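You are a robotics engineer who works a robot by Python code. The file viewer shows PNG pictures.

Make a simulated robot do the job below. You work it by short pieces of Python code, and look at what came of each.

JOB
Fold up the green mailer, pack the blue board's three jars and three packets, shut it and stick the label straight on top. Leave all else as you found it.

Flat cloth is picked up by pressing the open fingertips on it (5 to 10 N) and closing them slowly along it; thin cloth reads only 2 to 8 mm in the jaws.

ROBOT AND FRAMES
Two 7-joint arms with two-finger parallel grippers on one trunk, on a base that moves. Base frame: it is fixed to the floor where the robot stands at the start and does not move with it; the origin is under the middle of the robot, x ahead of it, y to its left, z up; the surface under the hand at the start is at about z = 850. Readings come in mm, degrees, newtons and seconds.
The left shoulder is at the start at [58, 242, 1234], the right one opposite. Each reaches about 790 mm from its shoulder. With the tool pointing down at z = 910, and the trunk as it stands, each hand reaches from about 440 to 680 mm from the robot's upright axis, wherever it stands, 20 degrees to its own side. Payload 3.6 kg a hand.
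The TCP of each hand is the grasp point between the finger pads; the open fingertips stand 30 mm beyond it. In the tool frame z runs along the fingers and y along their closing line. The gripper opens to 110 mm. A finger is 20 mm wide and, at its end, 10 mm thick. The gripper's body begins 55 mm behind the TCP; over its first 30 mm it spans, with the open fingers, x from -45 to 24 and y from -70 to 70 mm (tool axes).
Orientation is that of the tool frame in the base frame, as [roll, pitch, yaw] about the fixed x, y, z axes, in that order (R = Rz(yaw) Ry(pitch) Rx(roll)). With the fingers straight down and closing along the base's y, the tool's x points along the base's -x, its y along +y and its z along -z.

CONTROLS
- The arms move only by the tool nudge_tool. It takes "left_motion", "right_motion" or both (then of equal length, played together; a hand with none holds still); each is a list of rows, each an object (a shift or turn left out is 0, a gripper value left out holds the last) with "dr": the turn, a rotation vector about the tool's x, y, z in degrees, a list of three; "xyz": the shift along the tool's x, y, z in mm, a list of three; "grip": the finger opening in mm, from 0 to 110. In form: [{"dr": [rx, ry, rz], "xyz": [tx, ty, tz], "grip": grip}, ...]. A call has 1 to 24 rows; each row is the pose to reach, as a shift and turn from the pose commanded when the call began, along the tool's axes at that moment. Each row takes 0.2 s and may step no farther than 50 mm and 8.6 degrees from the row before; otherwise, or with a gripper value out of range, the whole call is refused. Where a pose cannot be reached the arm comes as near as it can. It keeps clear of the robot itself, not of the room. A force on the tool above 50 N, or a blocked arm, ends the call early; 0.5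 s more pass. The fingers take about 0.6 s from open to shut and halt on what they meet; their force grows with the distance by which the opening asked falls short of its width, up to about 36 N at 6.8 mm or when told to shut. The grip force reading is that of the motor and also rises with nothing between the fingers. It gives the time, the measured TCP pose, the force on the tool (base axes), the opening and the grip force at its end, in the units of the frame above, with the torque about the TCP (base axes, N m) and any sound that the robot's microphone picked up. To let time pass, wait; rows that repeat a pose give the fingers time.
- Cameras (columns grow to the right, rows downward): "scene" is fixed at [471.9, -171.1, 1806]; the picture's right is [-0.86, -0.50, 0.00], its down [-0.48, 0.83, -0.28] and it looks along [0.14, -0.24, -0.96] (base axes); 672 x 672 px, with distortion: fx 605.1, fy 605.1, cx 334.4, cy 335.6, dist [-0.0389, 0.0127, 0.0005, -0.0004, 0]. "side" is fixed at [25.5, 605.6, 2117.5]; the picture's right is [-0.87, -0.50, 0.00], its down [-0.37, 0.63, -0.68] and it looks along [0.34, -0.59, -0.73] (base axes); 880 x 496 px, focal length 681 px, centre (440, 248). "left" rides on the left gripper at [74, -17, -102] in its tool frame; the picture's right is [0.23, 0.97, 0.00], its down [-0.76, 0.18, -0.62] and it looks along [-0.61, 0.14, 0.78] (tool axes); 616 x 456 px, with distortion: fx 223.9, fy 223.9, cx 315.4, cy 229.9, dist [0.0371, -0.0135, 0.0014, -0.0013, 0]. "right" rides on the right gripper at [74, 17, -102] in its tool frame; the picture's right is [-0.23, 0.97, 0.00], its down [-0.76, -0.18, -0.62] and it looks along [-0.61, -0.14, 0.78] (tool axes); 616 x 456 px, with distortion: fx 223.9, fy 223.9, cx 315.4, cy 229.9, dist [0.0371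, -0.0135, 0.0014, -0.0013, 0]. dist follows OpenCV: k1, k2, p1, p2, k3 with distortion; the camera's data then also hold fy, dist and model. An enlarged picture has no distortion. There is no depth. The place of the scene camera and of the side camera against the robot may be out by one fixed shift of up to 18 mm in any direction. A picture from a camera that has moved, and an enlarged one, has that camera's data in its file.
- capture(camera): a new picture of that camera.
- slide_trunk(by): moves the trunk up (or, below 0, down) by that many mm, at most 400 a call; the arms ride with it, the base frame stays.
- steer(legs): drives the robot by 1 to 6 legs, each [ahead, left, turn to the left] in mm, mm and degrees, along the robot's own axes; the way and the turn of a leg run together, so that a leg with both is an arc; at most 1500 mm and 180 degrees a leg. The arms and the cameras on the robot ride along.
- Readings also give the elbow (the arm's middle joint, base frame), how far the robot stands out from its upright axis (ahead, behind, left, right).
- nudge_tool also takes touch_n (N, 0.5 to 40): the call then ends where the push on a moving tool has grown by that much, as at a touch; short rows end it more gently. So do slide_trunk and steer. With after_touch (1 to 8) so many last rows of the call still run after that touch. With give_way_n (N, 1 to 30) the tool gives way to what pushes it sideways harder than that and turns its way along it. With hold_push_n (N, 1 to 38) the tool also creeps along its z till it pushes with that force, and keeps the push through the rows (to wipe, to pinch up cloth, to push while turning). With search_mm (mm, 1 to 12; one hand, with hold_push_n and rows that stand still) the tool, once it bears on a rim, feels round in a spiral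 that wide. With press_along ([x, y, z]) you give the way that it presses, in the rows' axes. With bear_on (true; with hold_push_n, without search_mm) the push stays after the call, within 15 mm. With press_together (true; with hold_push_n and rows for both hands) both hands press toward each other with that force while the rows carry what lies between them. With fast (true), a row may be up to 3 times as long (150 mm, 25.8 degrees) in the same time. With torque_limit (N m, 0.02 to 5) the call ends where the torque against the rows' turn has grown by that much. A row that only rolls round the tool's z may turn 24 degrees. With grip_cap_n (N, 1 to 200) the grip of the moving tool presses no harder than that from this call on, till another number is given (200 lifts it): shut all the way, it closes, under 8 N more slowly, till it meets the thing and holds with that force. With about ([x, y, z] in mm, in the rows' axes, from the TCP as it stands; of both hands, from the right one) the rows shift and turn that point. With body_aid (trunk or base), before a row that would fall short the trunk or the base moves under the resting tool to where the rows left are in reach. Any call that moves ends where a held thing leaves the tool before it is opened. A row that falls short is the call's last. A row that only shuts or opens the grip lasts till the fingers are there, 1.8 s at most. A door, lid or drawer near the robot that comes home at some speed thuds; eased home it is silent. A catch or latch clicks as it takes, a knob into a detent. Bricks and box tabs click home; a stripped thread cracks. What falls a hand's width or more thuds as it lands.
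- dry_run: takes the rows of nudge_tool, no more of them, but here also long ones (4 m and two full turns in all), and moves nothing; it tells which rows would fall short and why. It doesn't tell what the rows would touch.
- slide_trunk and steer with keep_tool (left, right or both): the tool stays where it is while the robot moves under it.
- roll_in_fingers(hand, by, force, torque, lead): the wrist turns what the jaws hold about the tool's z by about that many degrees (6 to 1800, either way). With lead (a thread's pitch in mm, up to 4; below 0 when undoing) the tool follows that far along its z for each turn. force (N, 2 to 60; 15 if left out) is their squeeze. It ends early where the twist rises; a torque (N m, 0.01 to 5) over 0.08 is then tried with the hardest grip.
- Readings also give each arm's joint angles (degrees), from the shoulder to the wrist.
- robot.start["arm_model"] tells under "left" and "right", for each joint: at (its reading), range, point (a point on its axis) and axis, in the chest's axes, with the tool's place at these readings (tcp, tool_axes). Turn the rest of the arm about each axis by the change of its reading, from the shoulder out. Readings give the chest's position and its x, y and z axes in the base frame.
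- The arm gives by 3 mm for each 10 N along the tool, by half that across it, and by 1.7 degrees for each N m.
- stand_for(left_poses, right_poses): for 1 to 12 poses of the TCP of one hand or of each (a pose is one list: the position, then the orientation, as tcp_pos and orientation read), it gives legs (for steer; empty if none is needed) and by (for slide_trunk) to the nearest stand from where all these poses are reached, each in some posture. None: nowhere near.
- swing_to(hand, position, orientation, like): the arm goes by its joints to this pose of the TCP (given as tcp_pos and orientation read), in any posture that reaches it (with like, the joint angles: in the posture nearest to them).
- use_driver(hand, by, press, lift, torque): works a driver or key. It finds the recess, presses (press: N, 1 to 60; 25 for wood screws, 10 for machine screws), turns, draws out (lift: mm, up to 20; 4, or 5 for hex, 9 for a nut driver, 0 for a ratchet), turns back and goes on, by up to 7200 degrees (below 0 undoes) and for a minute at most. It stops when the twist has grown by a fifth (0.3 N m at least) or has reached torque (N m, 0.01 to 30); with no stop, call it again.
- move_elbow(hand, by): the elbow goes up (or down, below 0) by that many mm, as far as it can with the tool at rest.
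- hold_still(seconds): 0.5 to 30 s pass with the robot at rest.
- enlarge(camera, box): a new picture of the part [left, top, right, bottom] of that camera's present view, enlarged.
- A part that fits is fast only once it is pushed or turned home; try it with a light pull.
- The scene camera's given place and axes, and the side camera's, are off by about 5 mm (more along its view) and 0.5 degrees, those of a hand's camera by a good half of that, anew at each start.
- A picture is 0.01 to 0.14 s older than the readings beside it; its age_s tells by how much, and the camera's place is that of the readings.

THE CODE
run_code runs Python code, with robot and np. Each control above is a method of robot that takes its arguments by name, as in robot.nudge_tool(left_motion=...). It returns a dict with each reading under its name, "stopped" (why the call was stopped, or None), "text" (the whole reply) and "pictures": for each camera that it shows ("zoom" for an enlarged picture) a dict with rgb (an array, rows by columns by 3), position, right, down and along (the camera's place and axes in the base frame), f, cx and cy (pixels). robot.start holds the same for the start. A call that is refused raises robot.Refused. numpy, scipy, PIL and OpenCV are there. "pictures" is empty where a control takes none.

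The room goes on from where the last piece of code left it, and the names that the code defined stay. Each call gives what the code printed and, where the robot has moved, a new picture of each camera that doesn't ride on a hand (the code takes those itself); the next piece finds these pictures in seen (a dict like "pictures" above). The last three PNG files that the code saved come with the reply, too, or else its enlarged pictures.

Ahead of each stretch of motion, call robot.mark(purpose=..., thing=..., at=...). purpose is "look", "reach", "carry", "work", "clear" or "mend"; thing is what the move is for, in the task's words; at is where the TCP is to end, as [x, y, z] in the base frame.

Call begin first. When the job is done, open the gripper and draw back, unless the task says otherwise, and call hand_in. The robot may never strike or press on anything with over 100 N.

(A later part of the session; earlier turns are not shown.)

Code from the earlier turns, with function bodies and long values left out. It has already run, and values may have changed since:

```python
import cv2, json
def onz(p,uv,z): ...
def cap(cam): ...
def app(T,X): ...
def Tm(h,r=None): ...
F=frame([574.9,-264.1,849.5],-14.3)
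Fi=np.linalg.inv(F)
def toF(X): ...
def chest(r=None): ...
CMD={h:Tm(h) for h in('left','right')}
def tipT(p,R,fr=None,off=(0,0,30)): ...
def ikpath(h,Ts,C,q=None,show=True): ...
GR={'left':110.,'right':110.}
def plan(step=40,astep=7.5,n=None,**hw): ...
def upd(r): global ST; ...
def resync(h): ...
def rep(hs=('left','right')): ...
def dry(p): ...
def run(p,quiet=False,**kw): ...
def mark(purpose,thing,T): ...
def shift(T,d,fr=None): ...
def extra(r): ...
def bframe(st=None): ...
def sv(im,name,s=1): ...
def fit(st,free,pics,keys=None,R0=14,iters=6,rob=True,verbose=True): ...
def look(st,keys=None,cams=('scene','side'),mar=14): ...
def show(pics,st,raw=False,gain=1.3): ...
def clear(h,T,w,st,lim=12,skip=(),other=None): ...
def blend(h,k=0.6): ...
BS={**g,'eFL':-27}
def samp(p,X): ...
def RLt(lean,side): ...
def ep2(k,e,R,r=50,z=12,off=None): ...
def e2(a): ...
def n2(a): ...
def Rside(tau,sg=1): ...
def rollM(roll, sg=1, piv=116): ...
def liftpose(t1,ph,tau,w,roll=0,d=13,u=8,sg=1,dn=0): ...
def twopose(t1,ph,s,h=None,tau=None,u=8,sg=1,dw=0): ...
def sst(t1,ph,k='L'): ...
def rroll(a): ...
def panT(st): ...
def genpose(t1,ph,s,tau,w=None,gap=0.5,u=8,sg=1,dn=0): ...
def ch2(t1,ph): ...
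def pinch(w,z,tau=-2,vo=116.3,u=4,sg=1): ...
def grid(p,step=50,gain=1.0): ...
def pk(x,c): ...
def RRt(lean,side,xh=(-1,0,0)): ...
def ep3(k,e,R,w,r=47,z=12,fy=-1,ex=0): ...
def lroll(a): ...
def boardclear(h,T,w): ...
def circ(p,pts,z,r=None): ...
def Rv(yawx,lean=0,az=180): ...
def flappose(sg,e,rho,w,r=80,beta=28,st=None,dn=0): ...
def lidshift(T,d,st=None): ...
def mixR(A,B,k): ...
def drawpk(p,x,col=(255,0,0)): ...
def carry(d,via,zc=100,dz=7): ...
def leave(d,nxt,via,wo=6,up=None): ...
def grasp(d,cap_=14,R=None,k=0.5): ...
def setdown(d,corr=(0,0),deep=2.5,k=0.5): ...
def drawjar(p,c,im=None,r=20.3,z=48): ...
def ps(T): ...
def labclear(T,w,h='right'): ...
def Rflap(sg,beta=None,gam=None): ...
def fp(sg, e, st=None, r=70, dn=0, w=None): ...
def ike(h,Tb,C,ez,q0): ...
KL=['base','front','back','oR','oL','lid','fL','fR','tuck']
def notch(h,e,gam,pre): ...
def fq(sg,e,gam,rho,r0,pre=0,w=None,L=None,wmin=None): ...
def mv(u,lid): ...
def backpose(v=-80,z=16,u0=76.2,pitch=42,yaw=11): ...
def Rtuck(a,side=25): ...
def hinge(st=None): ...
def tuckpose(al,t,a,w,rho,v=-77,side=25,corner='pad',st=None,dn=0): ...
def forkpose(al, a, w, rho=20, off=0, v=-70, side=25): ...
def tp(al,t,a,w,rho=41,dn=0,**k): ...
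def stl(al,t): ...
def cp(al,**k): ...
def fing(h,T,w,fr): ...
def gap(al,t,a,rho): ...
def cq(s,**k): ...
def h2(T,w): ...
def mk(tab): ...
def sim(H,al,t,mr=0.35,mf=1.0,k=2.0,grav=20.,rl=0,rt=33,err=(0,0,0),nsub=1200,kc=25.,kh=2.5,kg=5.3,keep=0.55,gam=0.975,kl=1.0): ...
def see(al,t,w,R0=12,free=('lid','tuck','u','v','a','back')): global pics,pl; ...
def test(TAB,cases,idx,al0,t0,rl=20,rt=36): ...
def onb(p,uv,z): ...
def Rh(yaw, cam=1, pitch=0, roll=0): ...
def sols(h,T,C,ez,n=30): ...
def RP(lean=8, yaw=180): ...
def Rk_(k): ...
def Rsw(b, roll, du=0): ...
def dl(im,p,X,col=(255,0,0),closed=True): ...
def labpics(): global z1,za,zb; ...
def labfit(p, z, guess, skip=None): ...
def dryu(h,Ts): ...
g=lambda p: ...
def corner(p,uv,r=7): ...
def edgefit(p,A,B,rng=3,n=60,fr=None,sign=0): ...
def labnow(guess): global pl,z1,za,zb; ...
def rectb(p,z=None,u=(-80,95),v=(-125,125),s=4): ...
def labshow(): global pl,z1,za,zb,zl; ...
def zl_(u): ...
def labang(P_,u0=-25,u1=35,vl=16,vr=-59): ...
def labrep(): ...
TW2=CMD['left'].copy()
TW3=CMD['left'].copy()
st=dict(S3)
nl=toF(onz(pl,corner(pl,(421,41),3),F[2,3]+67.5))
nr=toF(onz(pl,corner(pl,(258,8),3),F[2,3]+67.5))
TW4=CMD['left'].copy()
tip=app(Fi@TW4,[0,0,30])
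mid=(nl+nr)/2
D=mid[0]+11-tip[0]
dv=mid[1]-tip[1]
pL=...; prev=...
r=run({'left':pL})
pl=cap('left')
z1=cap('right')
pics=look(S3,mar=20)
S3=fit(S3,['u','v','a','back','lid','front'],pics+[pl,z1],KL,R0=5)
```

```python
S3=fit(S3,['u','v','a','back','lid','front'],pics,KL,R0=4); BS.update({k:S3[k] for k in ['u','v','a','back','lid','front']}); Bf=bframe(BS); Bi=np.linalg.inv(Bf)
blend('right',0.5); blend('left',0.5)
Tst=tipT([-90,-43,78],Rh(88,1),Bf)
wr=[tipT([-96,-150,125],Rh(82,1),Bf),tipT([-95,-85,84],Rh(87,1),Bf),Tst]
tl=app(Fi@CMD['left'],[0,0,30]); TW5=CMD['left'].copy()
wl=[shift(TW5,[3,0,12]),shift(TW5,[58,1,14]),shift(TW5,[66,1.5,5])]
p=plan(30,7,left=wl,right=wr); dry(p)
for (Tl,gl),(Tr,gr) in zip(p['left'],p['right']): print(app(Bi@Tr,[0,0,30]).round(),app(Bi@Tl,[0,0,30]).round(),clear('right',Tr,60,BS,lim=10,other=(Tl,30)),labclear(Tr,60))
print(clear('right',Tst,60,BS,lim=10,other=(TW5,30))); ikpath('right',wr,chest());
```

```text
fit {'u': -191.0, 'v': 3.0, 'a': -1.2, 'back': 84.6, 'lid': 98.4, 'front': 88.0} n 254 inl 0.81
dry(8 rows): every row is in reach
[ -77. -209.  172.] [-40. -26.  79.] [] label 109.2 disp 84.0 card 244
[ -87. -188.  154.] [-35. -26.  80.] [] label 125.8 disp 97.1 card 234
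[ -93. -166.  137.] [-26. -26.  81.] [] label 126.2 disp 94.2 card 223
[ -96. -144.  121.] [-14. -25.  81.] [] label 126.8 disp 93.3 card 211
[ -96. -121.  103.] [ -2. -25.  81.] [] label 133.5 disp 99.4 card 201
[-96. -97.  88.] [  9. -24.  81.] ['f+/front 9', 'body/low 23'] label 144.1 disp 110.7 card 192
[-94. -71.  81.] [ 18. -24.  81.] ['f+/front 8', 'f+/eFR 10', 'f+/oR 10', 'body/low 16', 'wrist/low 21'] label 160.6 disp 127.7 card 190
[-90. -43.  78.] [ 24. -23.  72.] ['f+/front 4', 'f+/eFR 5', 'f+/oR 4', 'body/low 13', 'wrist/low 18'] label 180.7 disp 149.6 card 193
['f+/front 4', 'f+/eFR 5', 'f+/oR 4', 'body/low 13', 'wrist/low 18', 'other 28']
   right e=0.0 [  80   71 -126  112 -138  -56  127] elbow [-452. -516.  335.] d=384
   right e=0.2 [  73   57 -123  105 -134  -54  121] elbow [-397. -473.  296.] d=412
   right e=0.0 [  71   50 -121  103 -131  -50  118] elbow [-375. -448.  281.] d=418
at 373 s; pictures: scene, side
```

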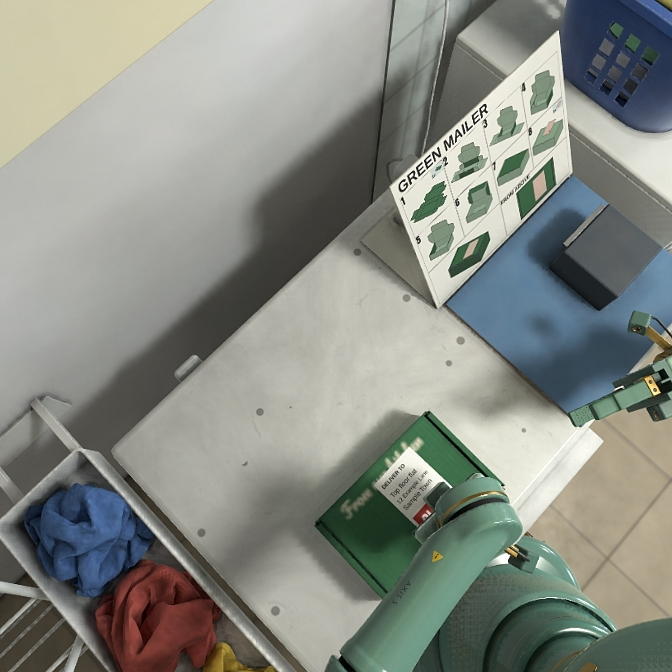

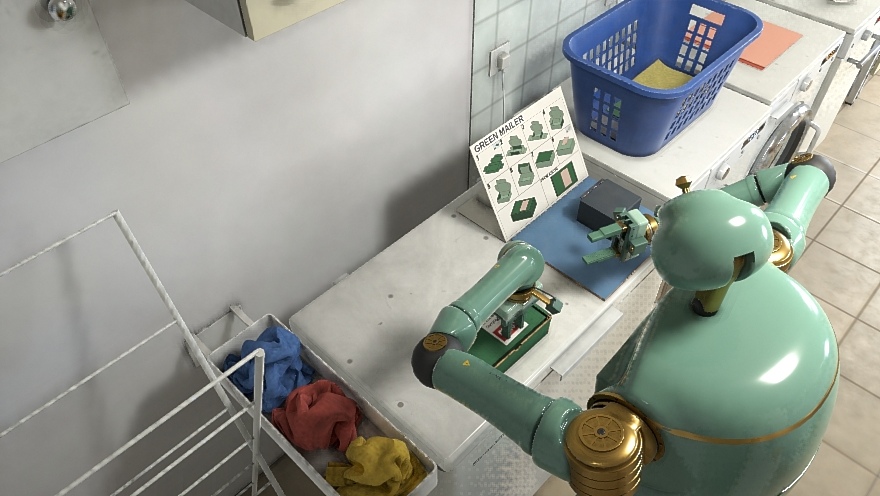

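```python
Tst=tipT([-89.5,-43,86],Rh(88,1),Bf)
wr=[tipT([-96,-150,130],Rh(82,1),Bf),tipT([-95,-85,92],Rh(87,1),Bf),Tst]
p=plan(30,7,left=wl,right=wr)
mark('reach','mailer: hold it for smoothing the label',Tst)
r=run(p)
z1=cap('right'); pl=cap('left'); pics=look(BS,mar=20)
S3=fit(BS,['u','v','a','back','lid','front'],pics,KL,R0=4)
print(app(np.linalg.inv(bframe(S3))@Tm('right'),[10,35,30]),app(np.linalg.inv(bframe(S3))@Tm('left'),[0,0,30]))
sv(np.hstack([g(z1),g(pl)]),'c.png',1.5); show([pics[0],pics[1]],S3,raw=True,gain=1.5)
```

```text
L tip [-167.5  -20.    73.1] z [-0.0, 0.0, -1.0] x [-1.0, 0.05, 0.0] F [ 0.7 -0.4  0.5] w 30.1 g 0.1 err [-0.   0.9  0.7] 0.3deg q [  82    2  -88   74  110 -106  101] elb [-290.  241.  310.]
R tip [-282.6  -37.6   83.4] z [0.05, 1.0, 0.0] x [1.0, -0.05, -0.01] F [0.1 0.1 0.1] w 59.9 g 0.0 err [-1.1  0.5 -2.7] 0.5deg q [  70   52 -118  105 -135  -48  120] elb [-379. -452.  280.]
fit {'u': -190.6, 'v': 3.5, 'a': -1.7, 'back': 85.6, 'lid': 96.2, 'front': 88.0} n 127 inl 0.94
[-81.  -43.9  48.3] [ 23.8 -22.8  73.1]
at 375 s; pictures: scene, side, c.png, a.png, b.png
```

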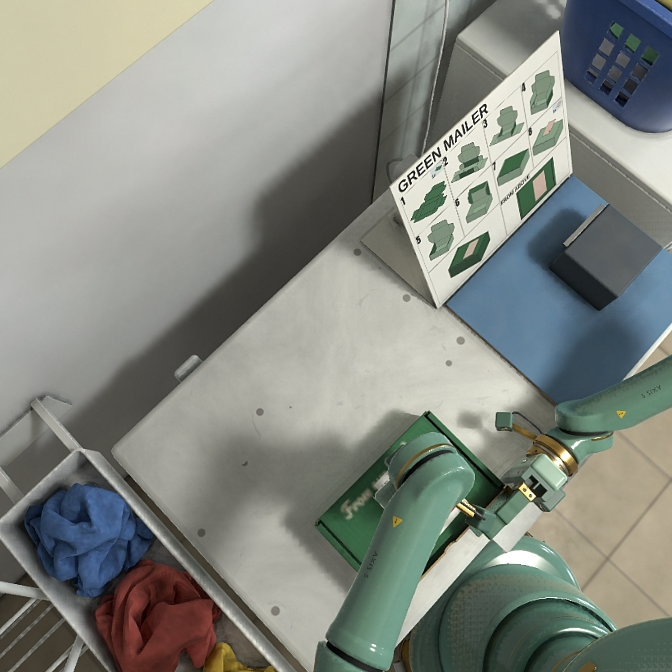

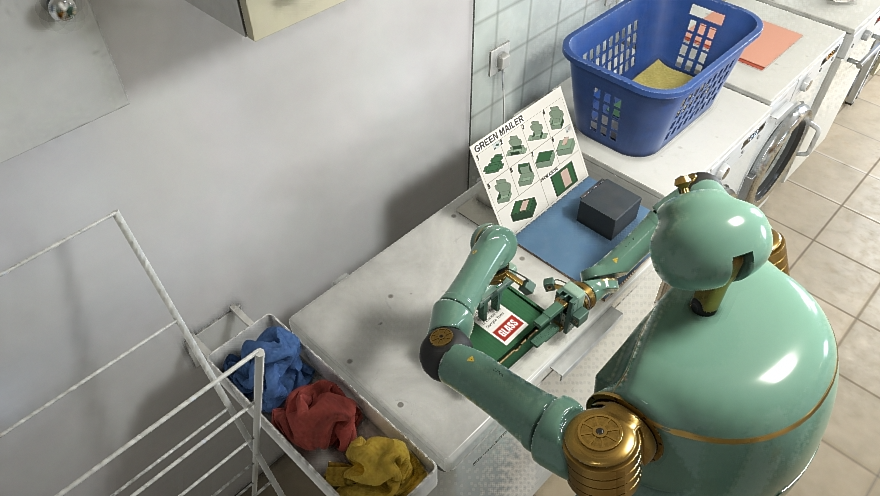

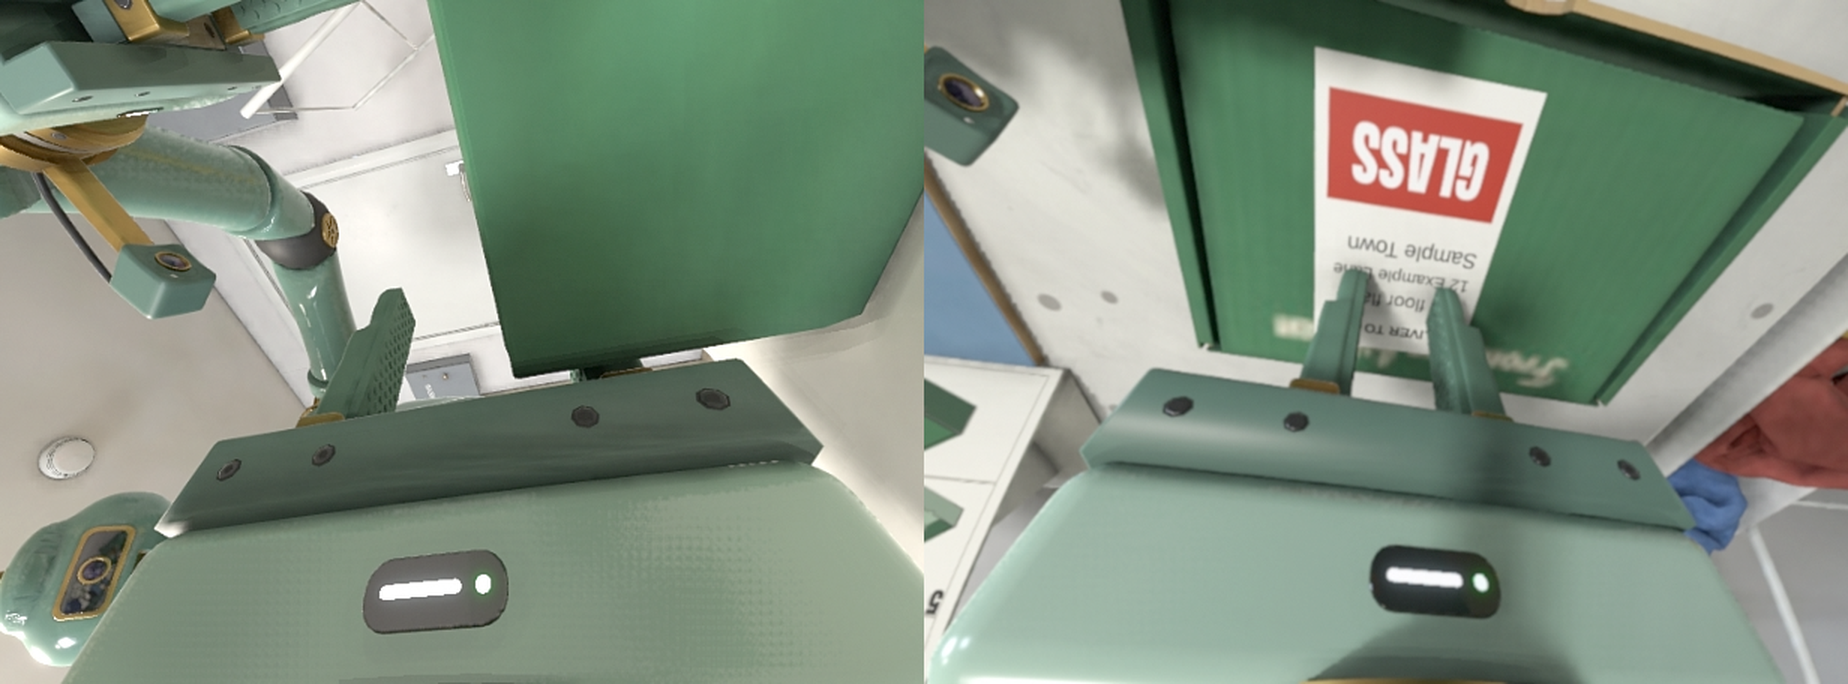

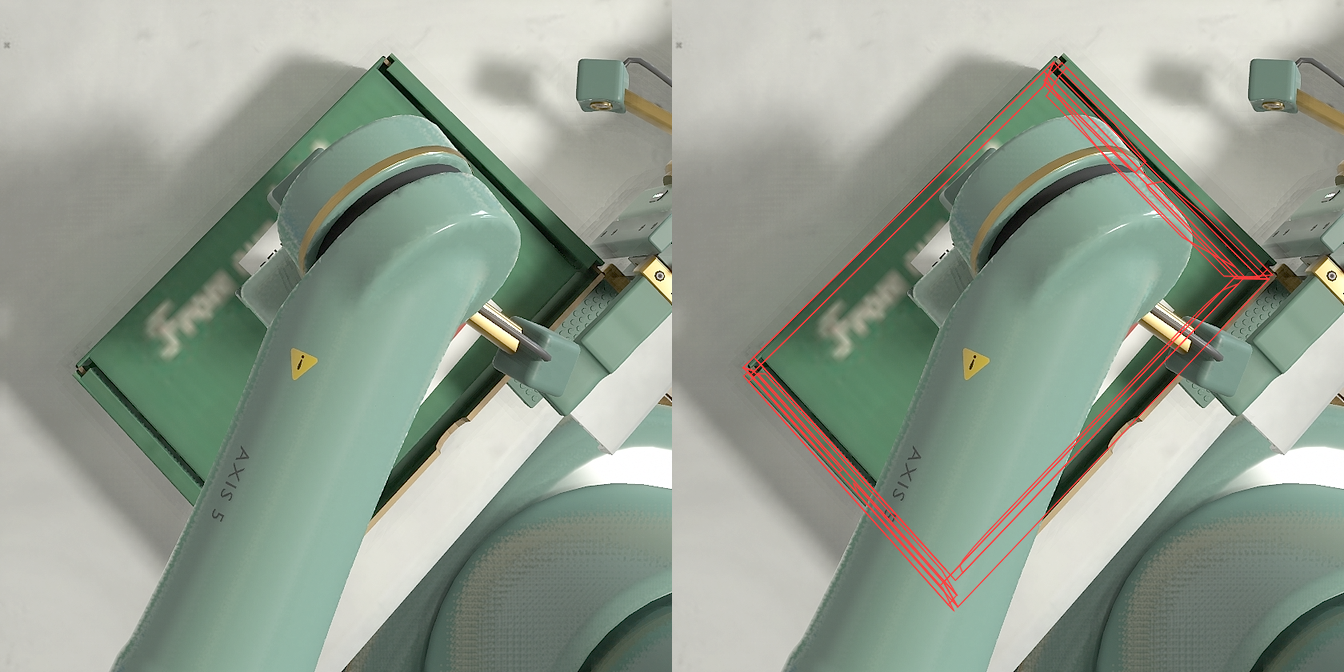

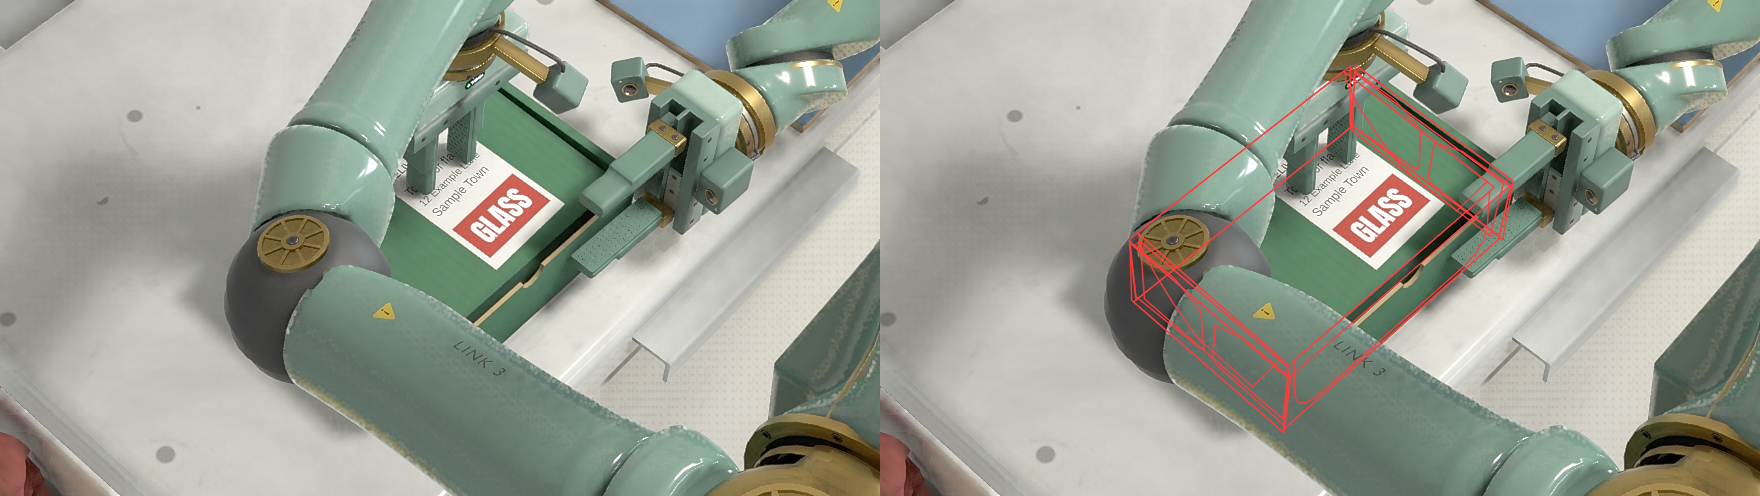

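```python
resync('left'); TW6=CMD['left'].copy()
pL=[(shift(TW6,[0,0,-3.5]),None),(shift(TW6,[-2,0,-4.5]),None)]+[(shift(TW6,[-d,-0.02*d,-4.5-0.02*d]),None) for d in(10,18,26,34)]
mark('work','label: smooth it on',shift(TW6,[-80,-1.6,-6]))
r=run({'left':pL},hold_push_n=6); rep(['right'])
pl=cap('left'); pics=look(BS,mar=20); S3=fit({**BS,'u':BS['u']-4,'back':90,'lid':91.5},['u','v','a','back','lid','front'],pics+[pl],KL,R0=6)
nl=None; sv(g(pl),'c.png',1.6); show([pics[0],pics[1]],S3,raw=True,gain=1.5)
```

```text
L tip [-197.4  -22.3   70.7] z [0.01, 0.0, -1.0] x [-1.0, 0.05, -0.01] F [3.7 0.  6.9] w 30.1 g 0.4 err [0.5 0.  2.1] 0.0deg q [  82    4  -90   83  109 -106  108] elb [-288.  254.  312.]
R tip [-282.4  -38.3   84.8] z [0.05, 1.0, 0.0] x [1.0, -0.05, -0.01] F [-2.4 -0.1  0.3] w 59.9 g 0.0 err [-0.8 -0.2 -1.2] 0.6deg q [  70   52 -118  105 -135  -48  120] elb [-380. -454.  281.]
fit {'u': -191.6, 'v': 0.9, 'a': -0.8, 'back': 91.9, 'lid': 90.4, 'front': 86.3} n 406 inl 0.85
at 377 s; pictures: scene, side, c.png, a.png, b.png
```

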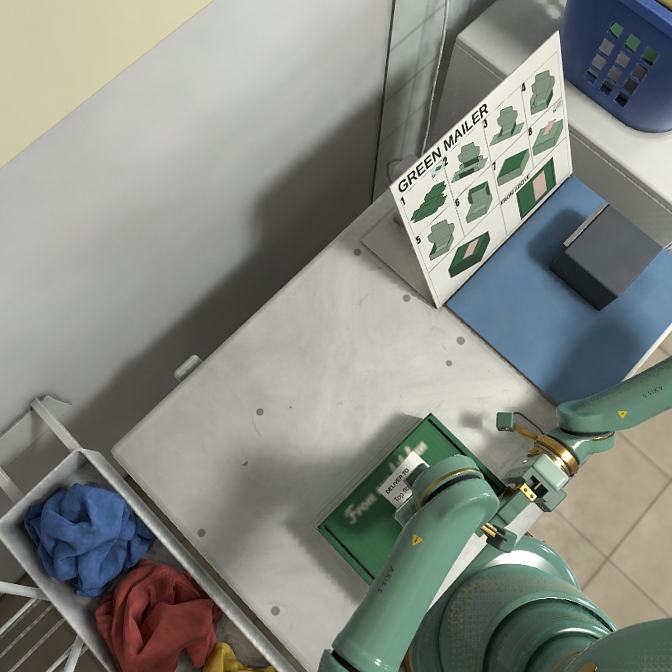

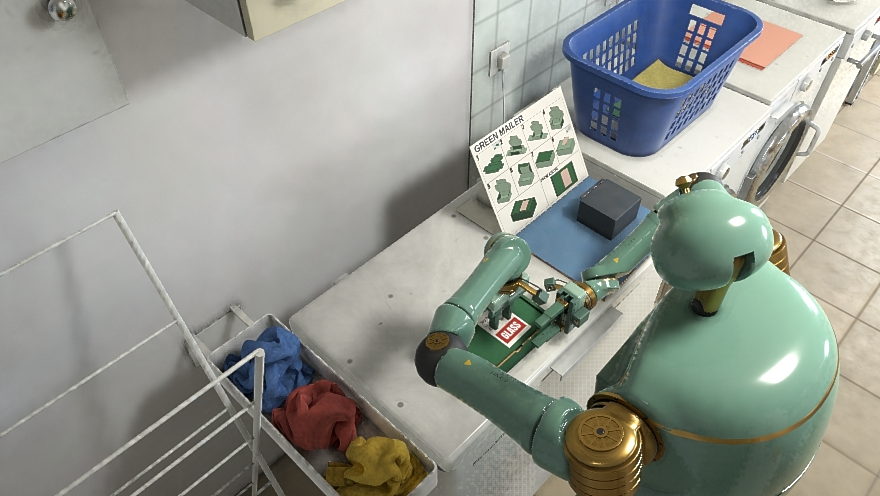

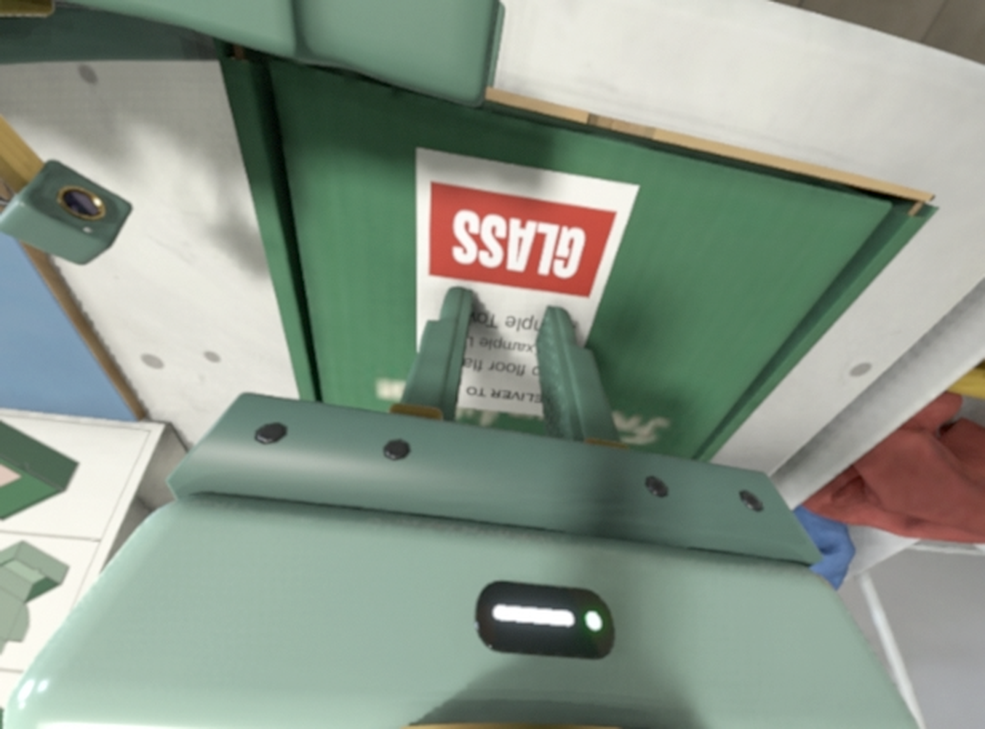

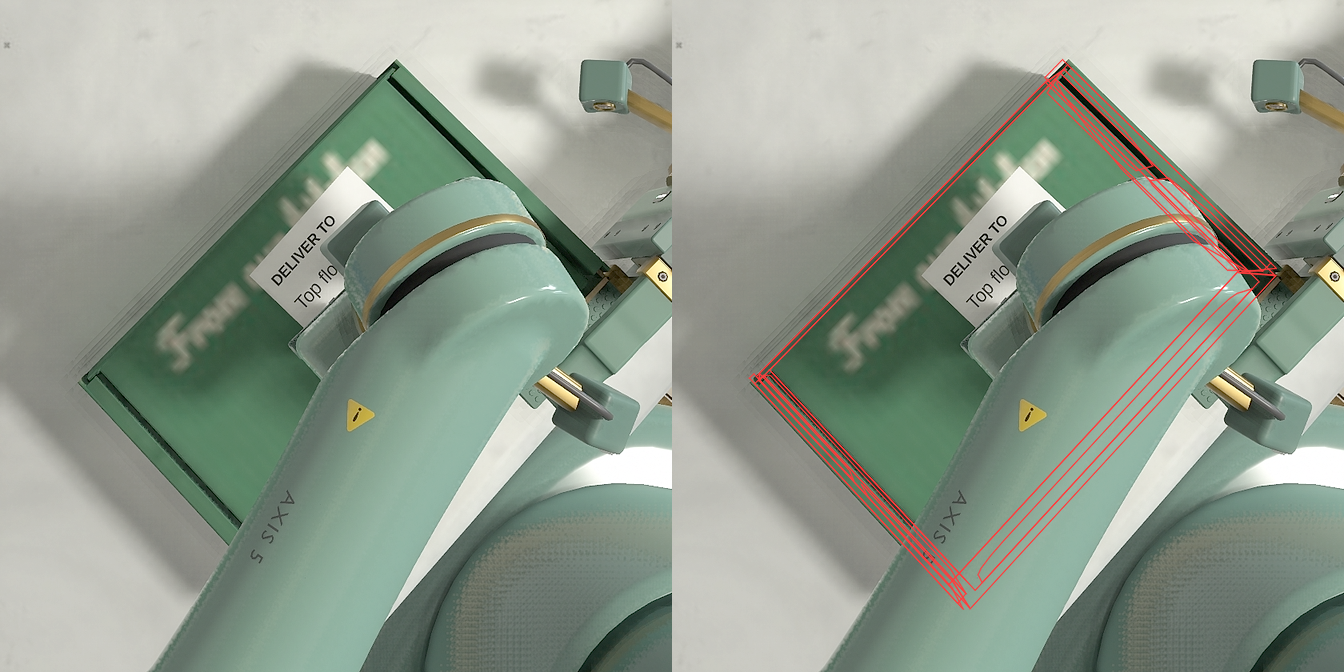

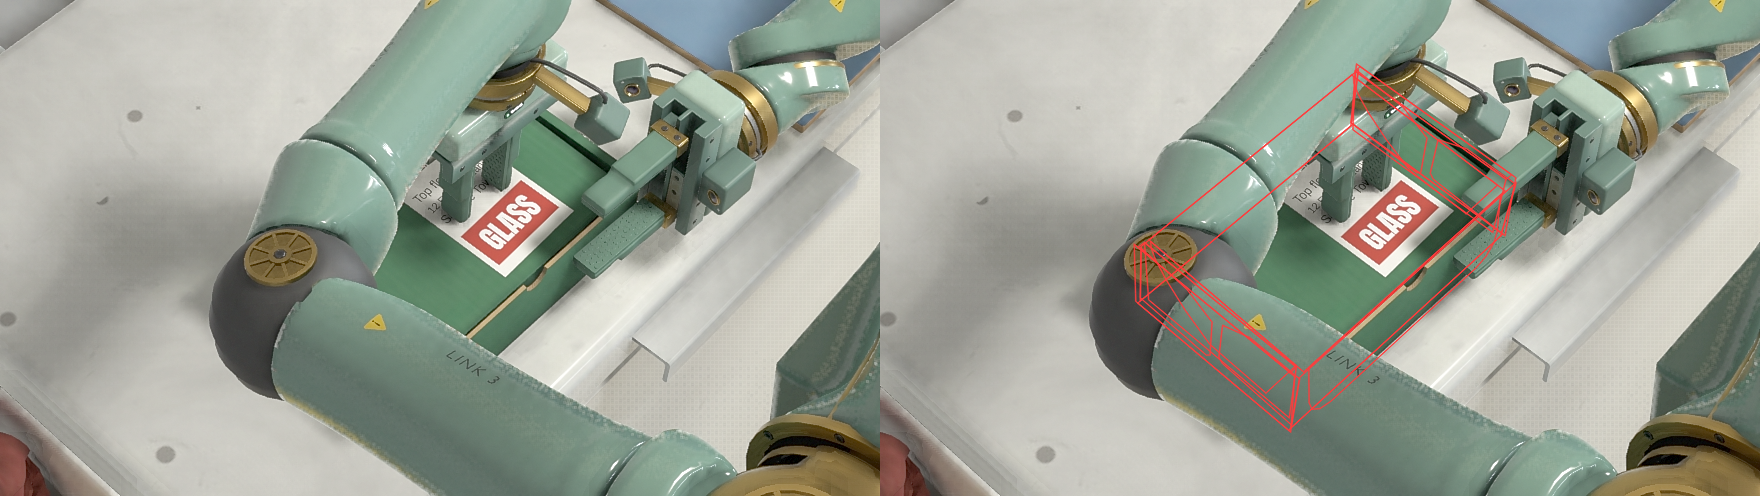

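```python
nl=toF(onz(pl,corner(pl,(639/1.6,185/1.6),3),F[2,3]+68)); nr=toF(onz(pl,corner(pl,(416/1.6,148/1.6),3),F[2,3]+68)); mid=(nl+nr)/2
TW7=CMD['left'].copy(); tip=app(Fi@Tm('left'),[0,0,30]); D=mid[0]+7-tip[0]; dv=mid[1]-tip[1]; print(nl,nr,D,dv)
assert -56<D<-38 and abs(dv)<6
pL=[(shift(TW7,[D*k/6,dv*k/6,0.02*D*k/6]),None) for k in range(1,7)]
print(clear('left',pL[-1][0],30,S3,lim=0,other=(Tm('right'),60)))
mark('work','label: smooth it on',pL[-1][0])
r=run({'left':pL},hold_push_n=6); rep(['right'])
pl=cap('left'); sv(g(pl),'c.png',1.6)
```

```text
[-255.3   14.7   68. ] [-252.9  -59.8   68. ] -49.67166764798901 -0.2609290472711301
['other 13']
L tip [-250.6  -21.5   68.5] z [0.01, -0.0, -1.0] x [-1.0, 0.05, -0.01] F [ 2.2 -0.6  4.3] w 29.8 g 0.0 err [ 0.3 -0.1  1.3] 0.0deg q [  83    6  -93   95  109 -105  118] elb [-288.  263.  310.]
R tip [-282.   -38.2   84.9] z [0.05, 1.0, 0.0] x [1.0, -0.05, -0.01] F [-1.8 -0.6 -0.2] w 59.9 g 0.1 err [-0.4 -0.1 -1.1] 0.6deg q [  70   52 -118  105 -135  -48  120] elb [-380. -454.  281.]
at 379 s; pictures: scene, side, c.png
```

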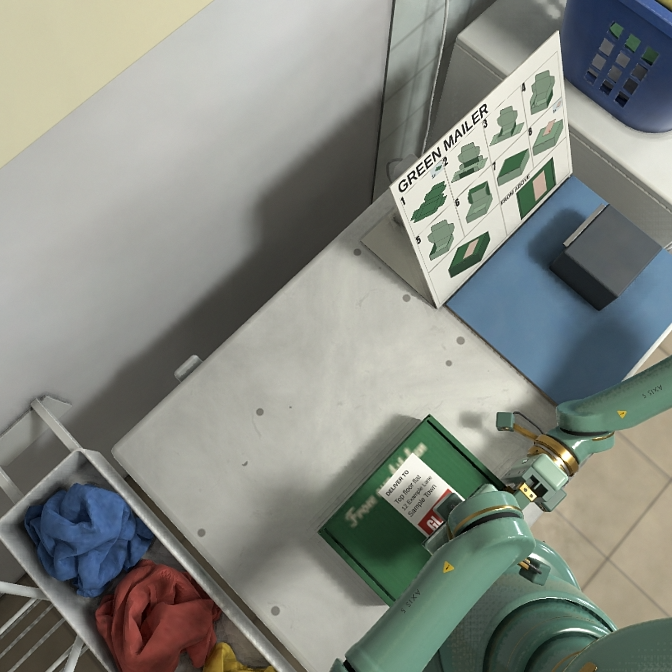

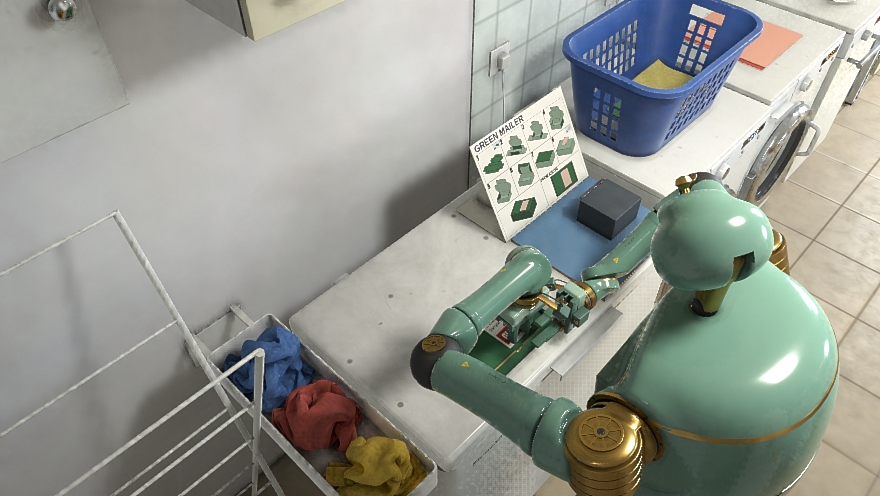

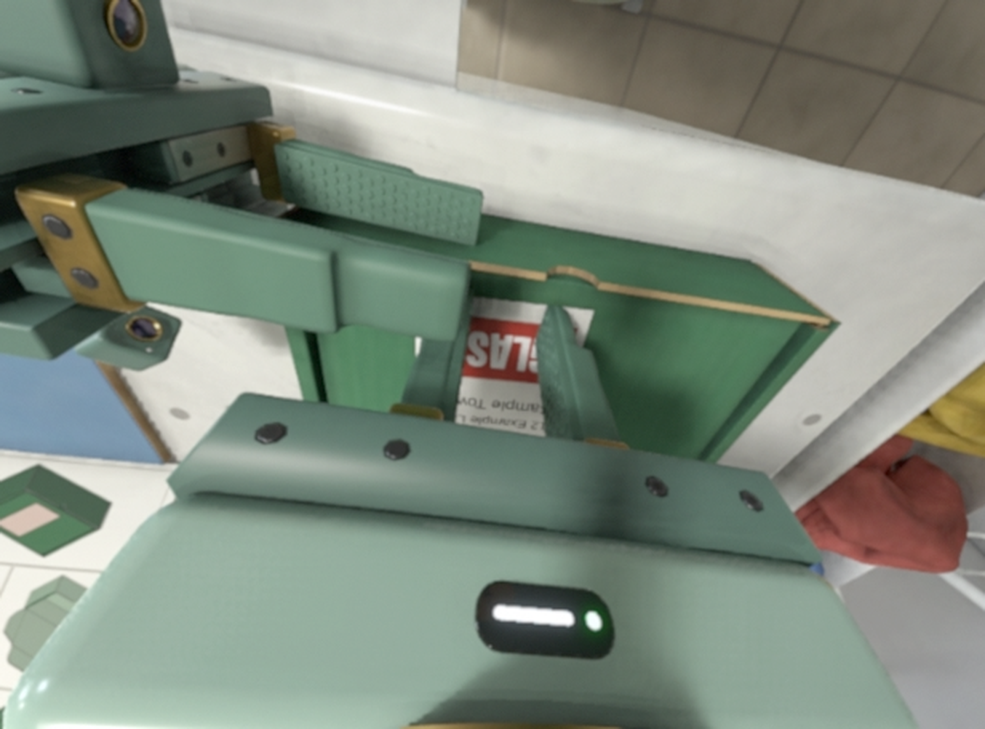

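```python
TL=CMD['left'].copy(); TR=CMD['right'].copy()
TLe=tipT([-225,175,200],RP(4)); TRe=tipT([-268,-230,195],Rh(70,1))
p1={'left':[(shift(TL,[1.5,0,8]),None),(shift(TL,[4,3,28]),None)],'right':[(shift(TR,[-2,-1,0]),None),(shift(TR,[-6,-14,2]),None)]}
keep={h:(CMD[h].copy(),GR[h]) for h in CMD}
for h in p1: CMD[h]=p1[h][-1][0]
p2=plan(36,7,left=[(shift(TL,[12,35,75]),45),(TLe,85)],right=[(shift(TR,[-8,-75,35]),66),(TRe,85)])
for h in keep: CMD[h],GR[h]=keep[h]
p={h:p1[h]+p2[h] for h in p1}; dry(p)
bad=[(clear('left',a,ga or 30,S3,lim=3,other=(b,gb or 60)),clear('right',b,gb or 60,S3,lim=3,other=(a,ga or 30))) for (a,ga),(b,gb) in zip(p['left'],p['right'])]; print(bad)
mark('clear','mailer',TLe)
r=run(p)
```

```text
dry(9 rows): every row is in reach
[(['other 13'], ['body/low 21', 'other 13']), (['other 20'], ['body/low 23', 'other 20']), ([], []), ([], []), ([], []), ([], []), ([], []), ([], []), ([], [])]
L tip [-225.2  174.4  200.2] z [0.06, 0.0, -1.0] x [-1.0, 0.0, -0.06] F [-0.5 -0.2 -0.1] w 84.6 g 0.2 err [ 0.  -0.7  0.2] 0.4deg q [  98   41  -86  117  128 -114  112] elb [-345.  442.  396.]
R tip [-267.9 -230.6  195.3] z [0.34, 0.94, 0.0] x [0.94, -0.34, 0.0] F [ 0.3 -0.2  0.1] w 85.1 g 0.1 err [ 0.2 -0.6  0.2] 0.3deg q [  88   92 -121  117 -147  -56  145] elb [-550. -545.  368.]
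at 381 s; pictures: scene, side
```

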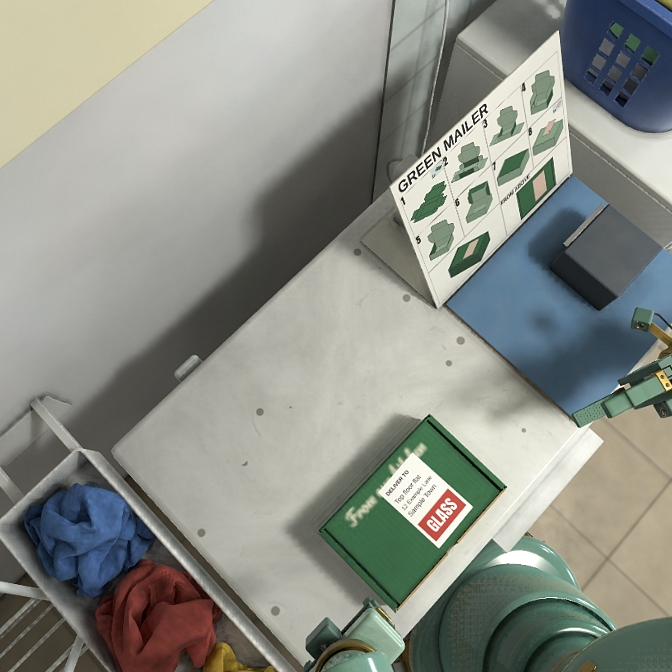

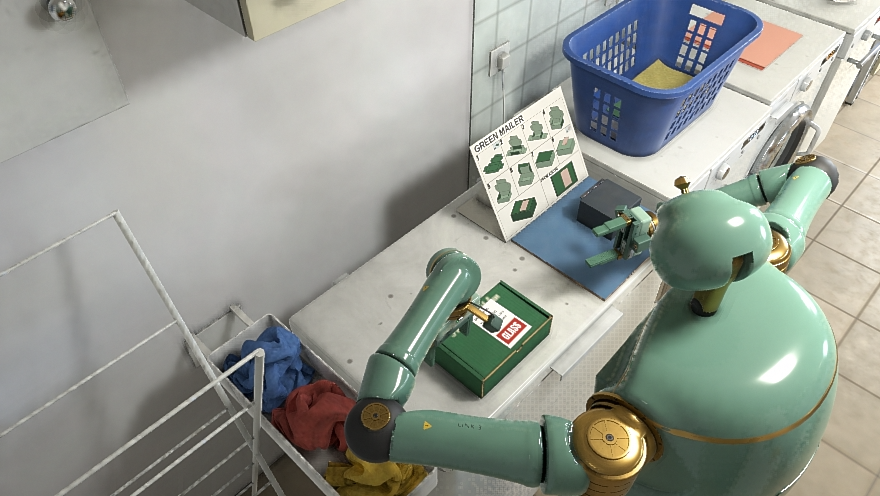

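```python
r=robot.hold_still(seconds=3); upd(r); extra(r)
pl=cap('left'); z1=cap('right'); pics=look(S3,mar=10)
S4=fit(S3,['u','v','a','back','lid','front'],pics+[pl,z1],KL,R0=5); S4=fit(S4,['u','v','a','back','lid','front'],pics+[pl,z1],KL,R0=3); print('lid',S4['lid']+S4['back'])
BS.update(S4); Bf=bframe(BS); Bi=np.linalg.inv(Bf); za=pics[0]; hu=hinge()[0]
zq=lambda u:70.4+(u-hu)*np.tan(np.radians(1.6))
Gs=[toF(app(Bf,np.array([hu+du,v,zq(hu+du)]))) for du,v in((-19,-57),(-22,19),(-135,14),(-132,-62))]
c,Q=labfit(za,[q[2] for q in Gs],Gs); Q=app(Bi@F,Q); print(Q.round(1),'centre from lid centre',(Q.mean(0)-[hu-72.5,0,0]).round(1))
print('label angle',np.degrees(np.arctan2((Q[0]-Q[3]+Q[1]-Q[2])[1],(Q[0]-Q[3]+Q[1]-Q[2])[0])).round(2),'lid side',edgefit(za,[-60,-104,zq(-60)],[60,-104,zq(60)],3,sign=1),'back',edgefit(za,[hu+1,-95,70],[hu+1,95,70],3))
sv(np.hstack([g(za),cv2.resize(g(pics[1])[:,190:690],(677,672))]),'a.png',1.3)
p0=robot.start['pictures']; sv(np.hstack([p0['scene']['rgb'],cap('scene')['rgb']]),'b.png',1.2); sv(np.vstack([p0['side']['rgb'],cap('side')['rgb']]),'c.png',1.2)
```

```text
>> left_mean force: [0.07, 0.09, -0.09] ; right_mean force: [0.04, -0.09, -0.12]
fit {'u': -195.6, 'v': 1.9, 'a': -0.5, 'back': 89.9, 'lid': 90.0, 'front': 88.6} n 1130 inl 0.83
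fit {'u': -196.7, 'v': 1.9, 'a': -0.5, 'back': 89.2, 'lid': 90.6, 'front': 89.3} n 1053 inl 0.81
lid 179.8
[[ 56.2 -57.6  69.9]
 [ 52.2  18.2  69.8]
 [-61.3  12.1  66.6]
 [-57.2 -63.6  66.7]] centre from lid centre [ -4.  -22.7  68.2]
label angle 3.05 lid side (np.float64(-1.57), 0.72, 1.0) back (np.float64(-1.48), 0.76, 1.0)
at 384 s; pictures: scene, side, a.png, b.png, c.png
```

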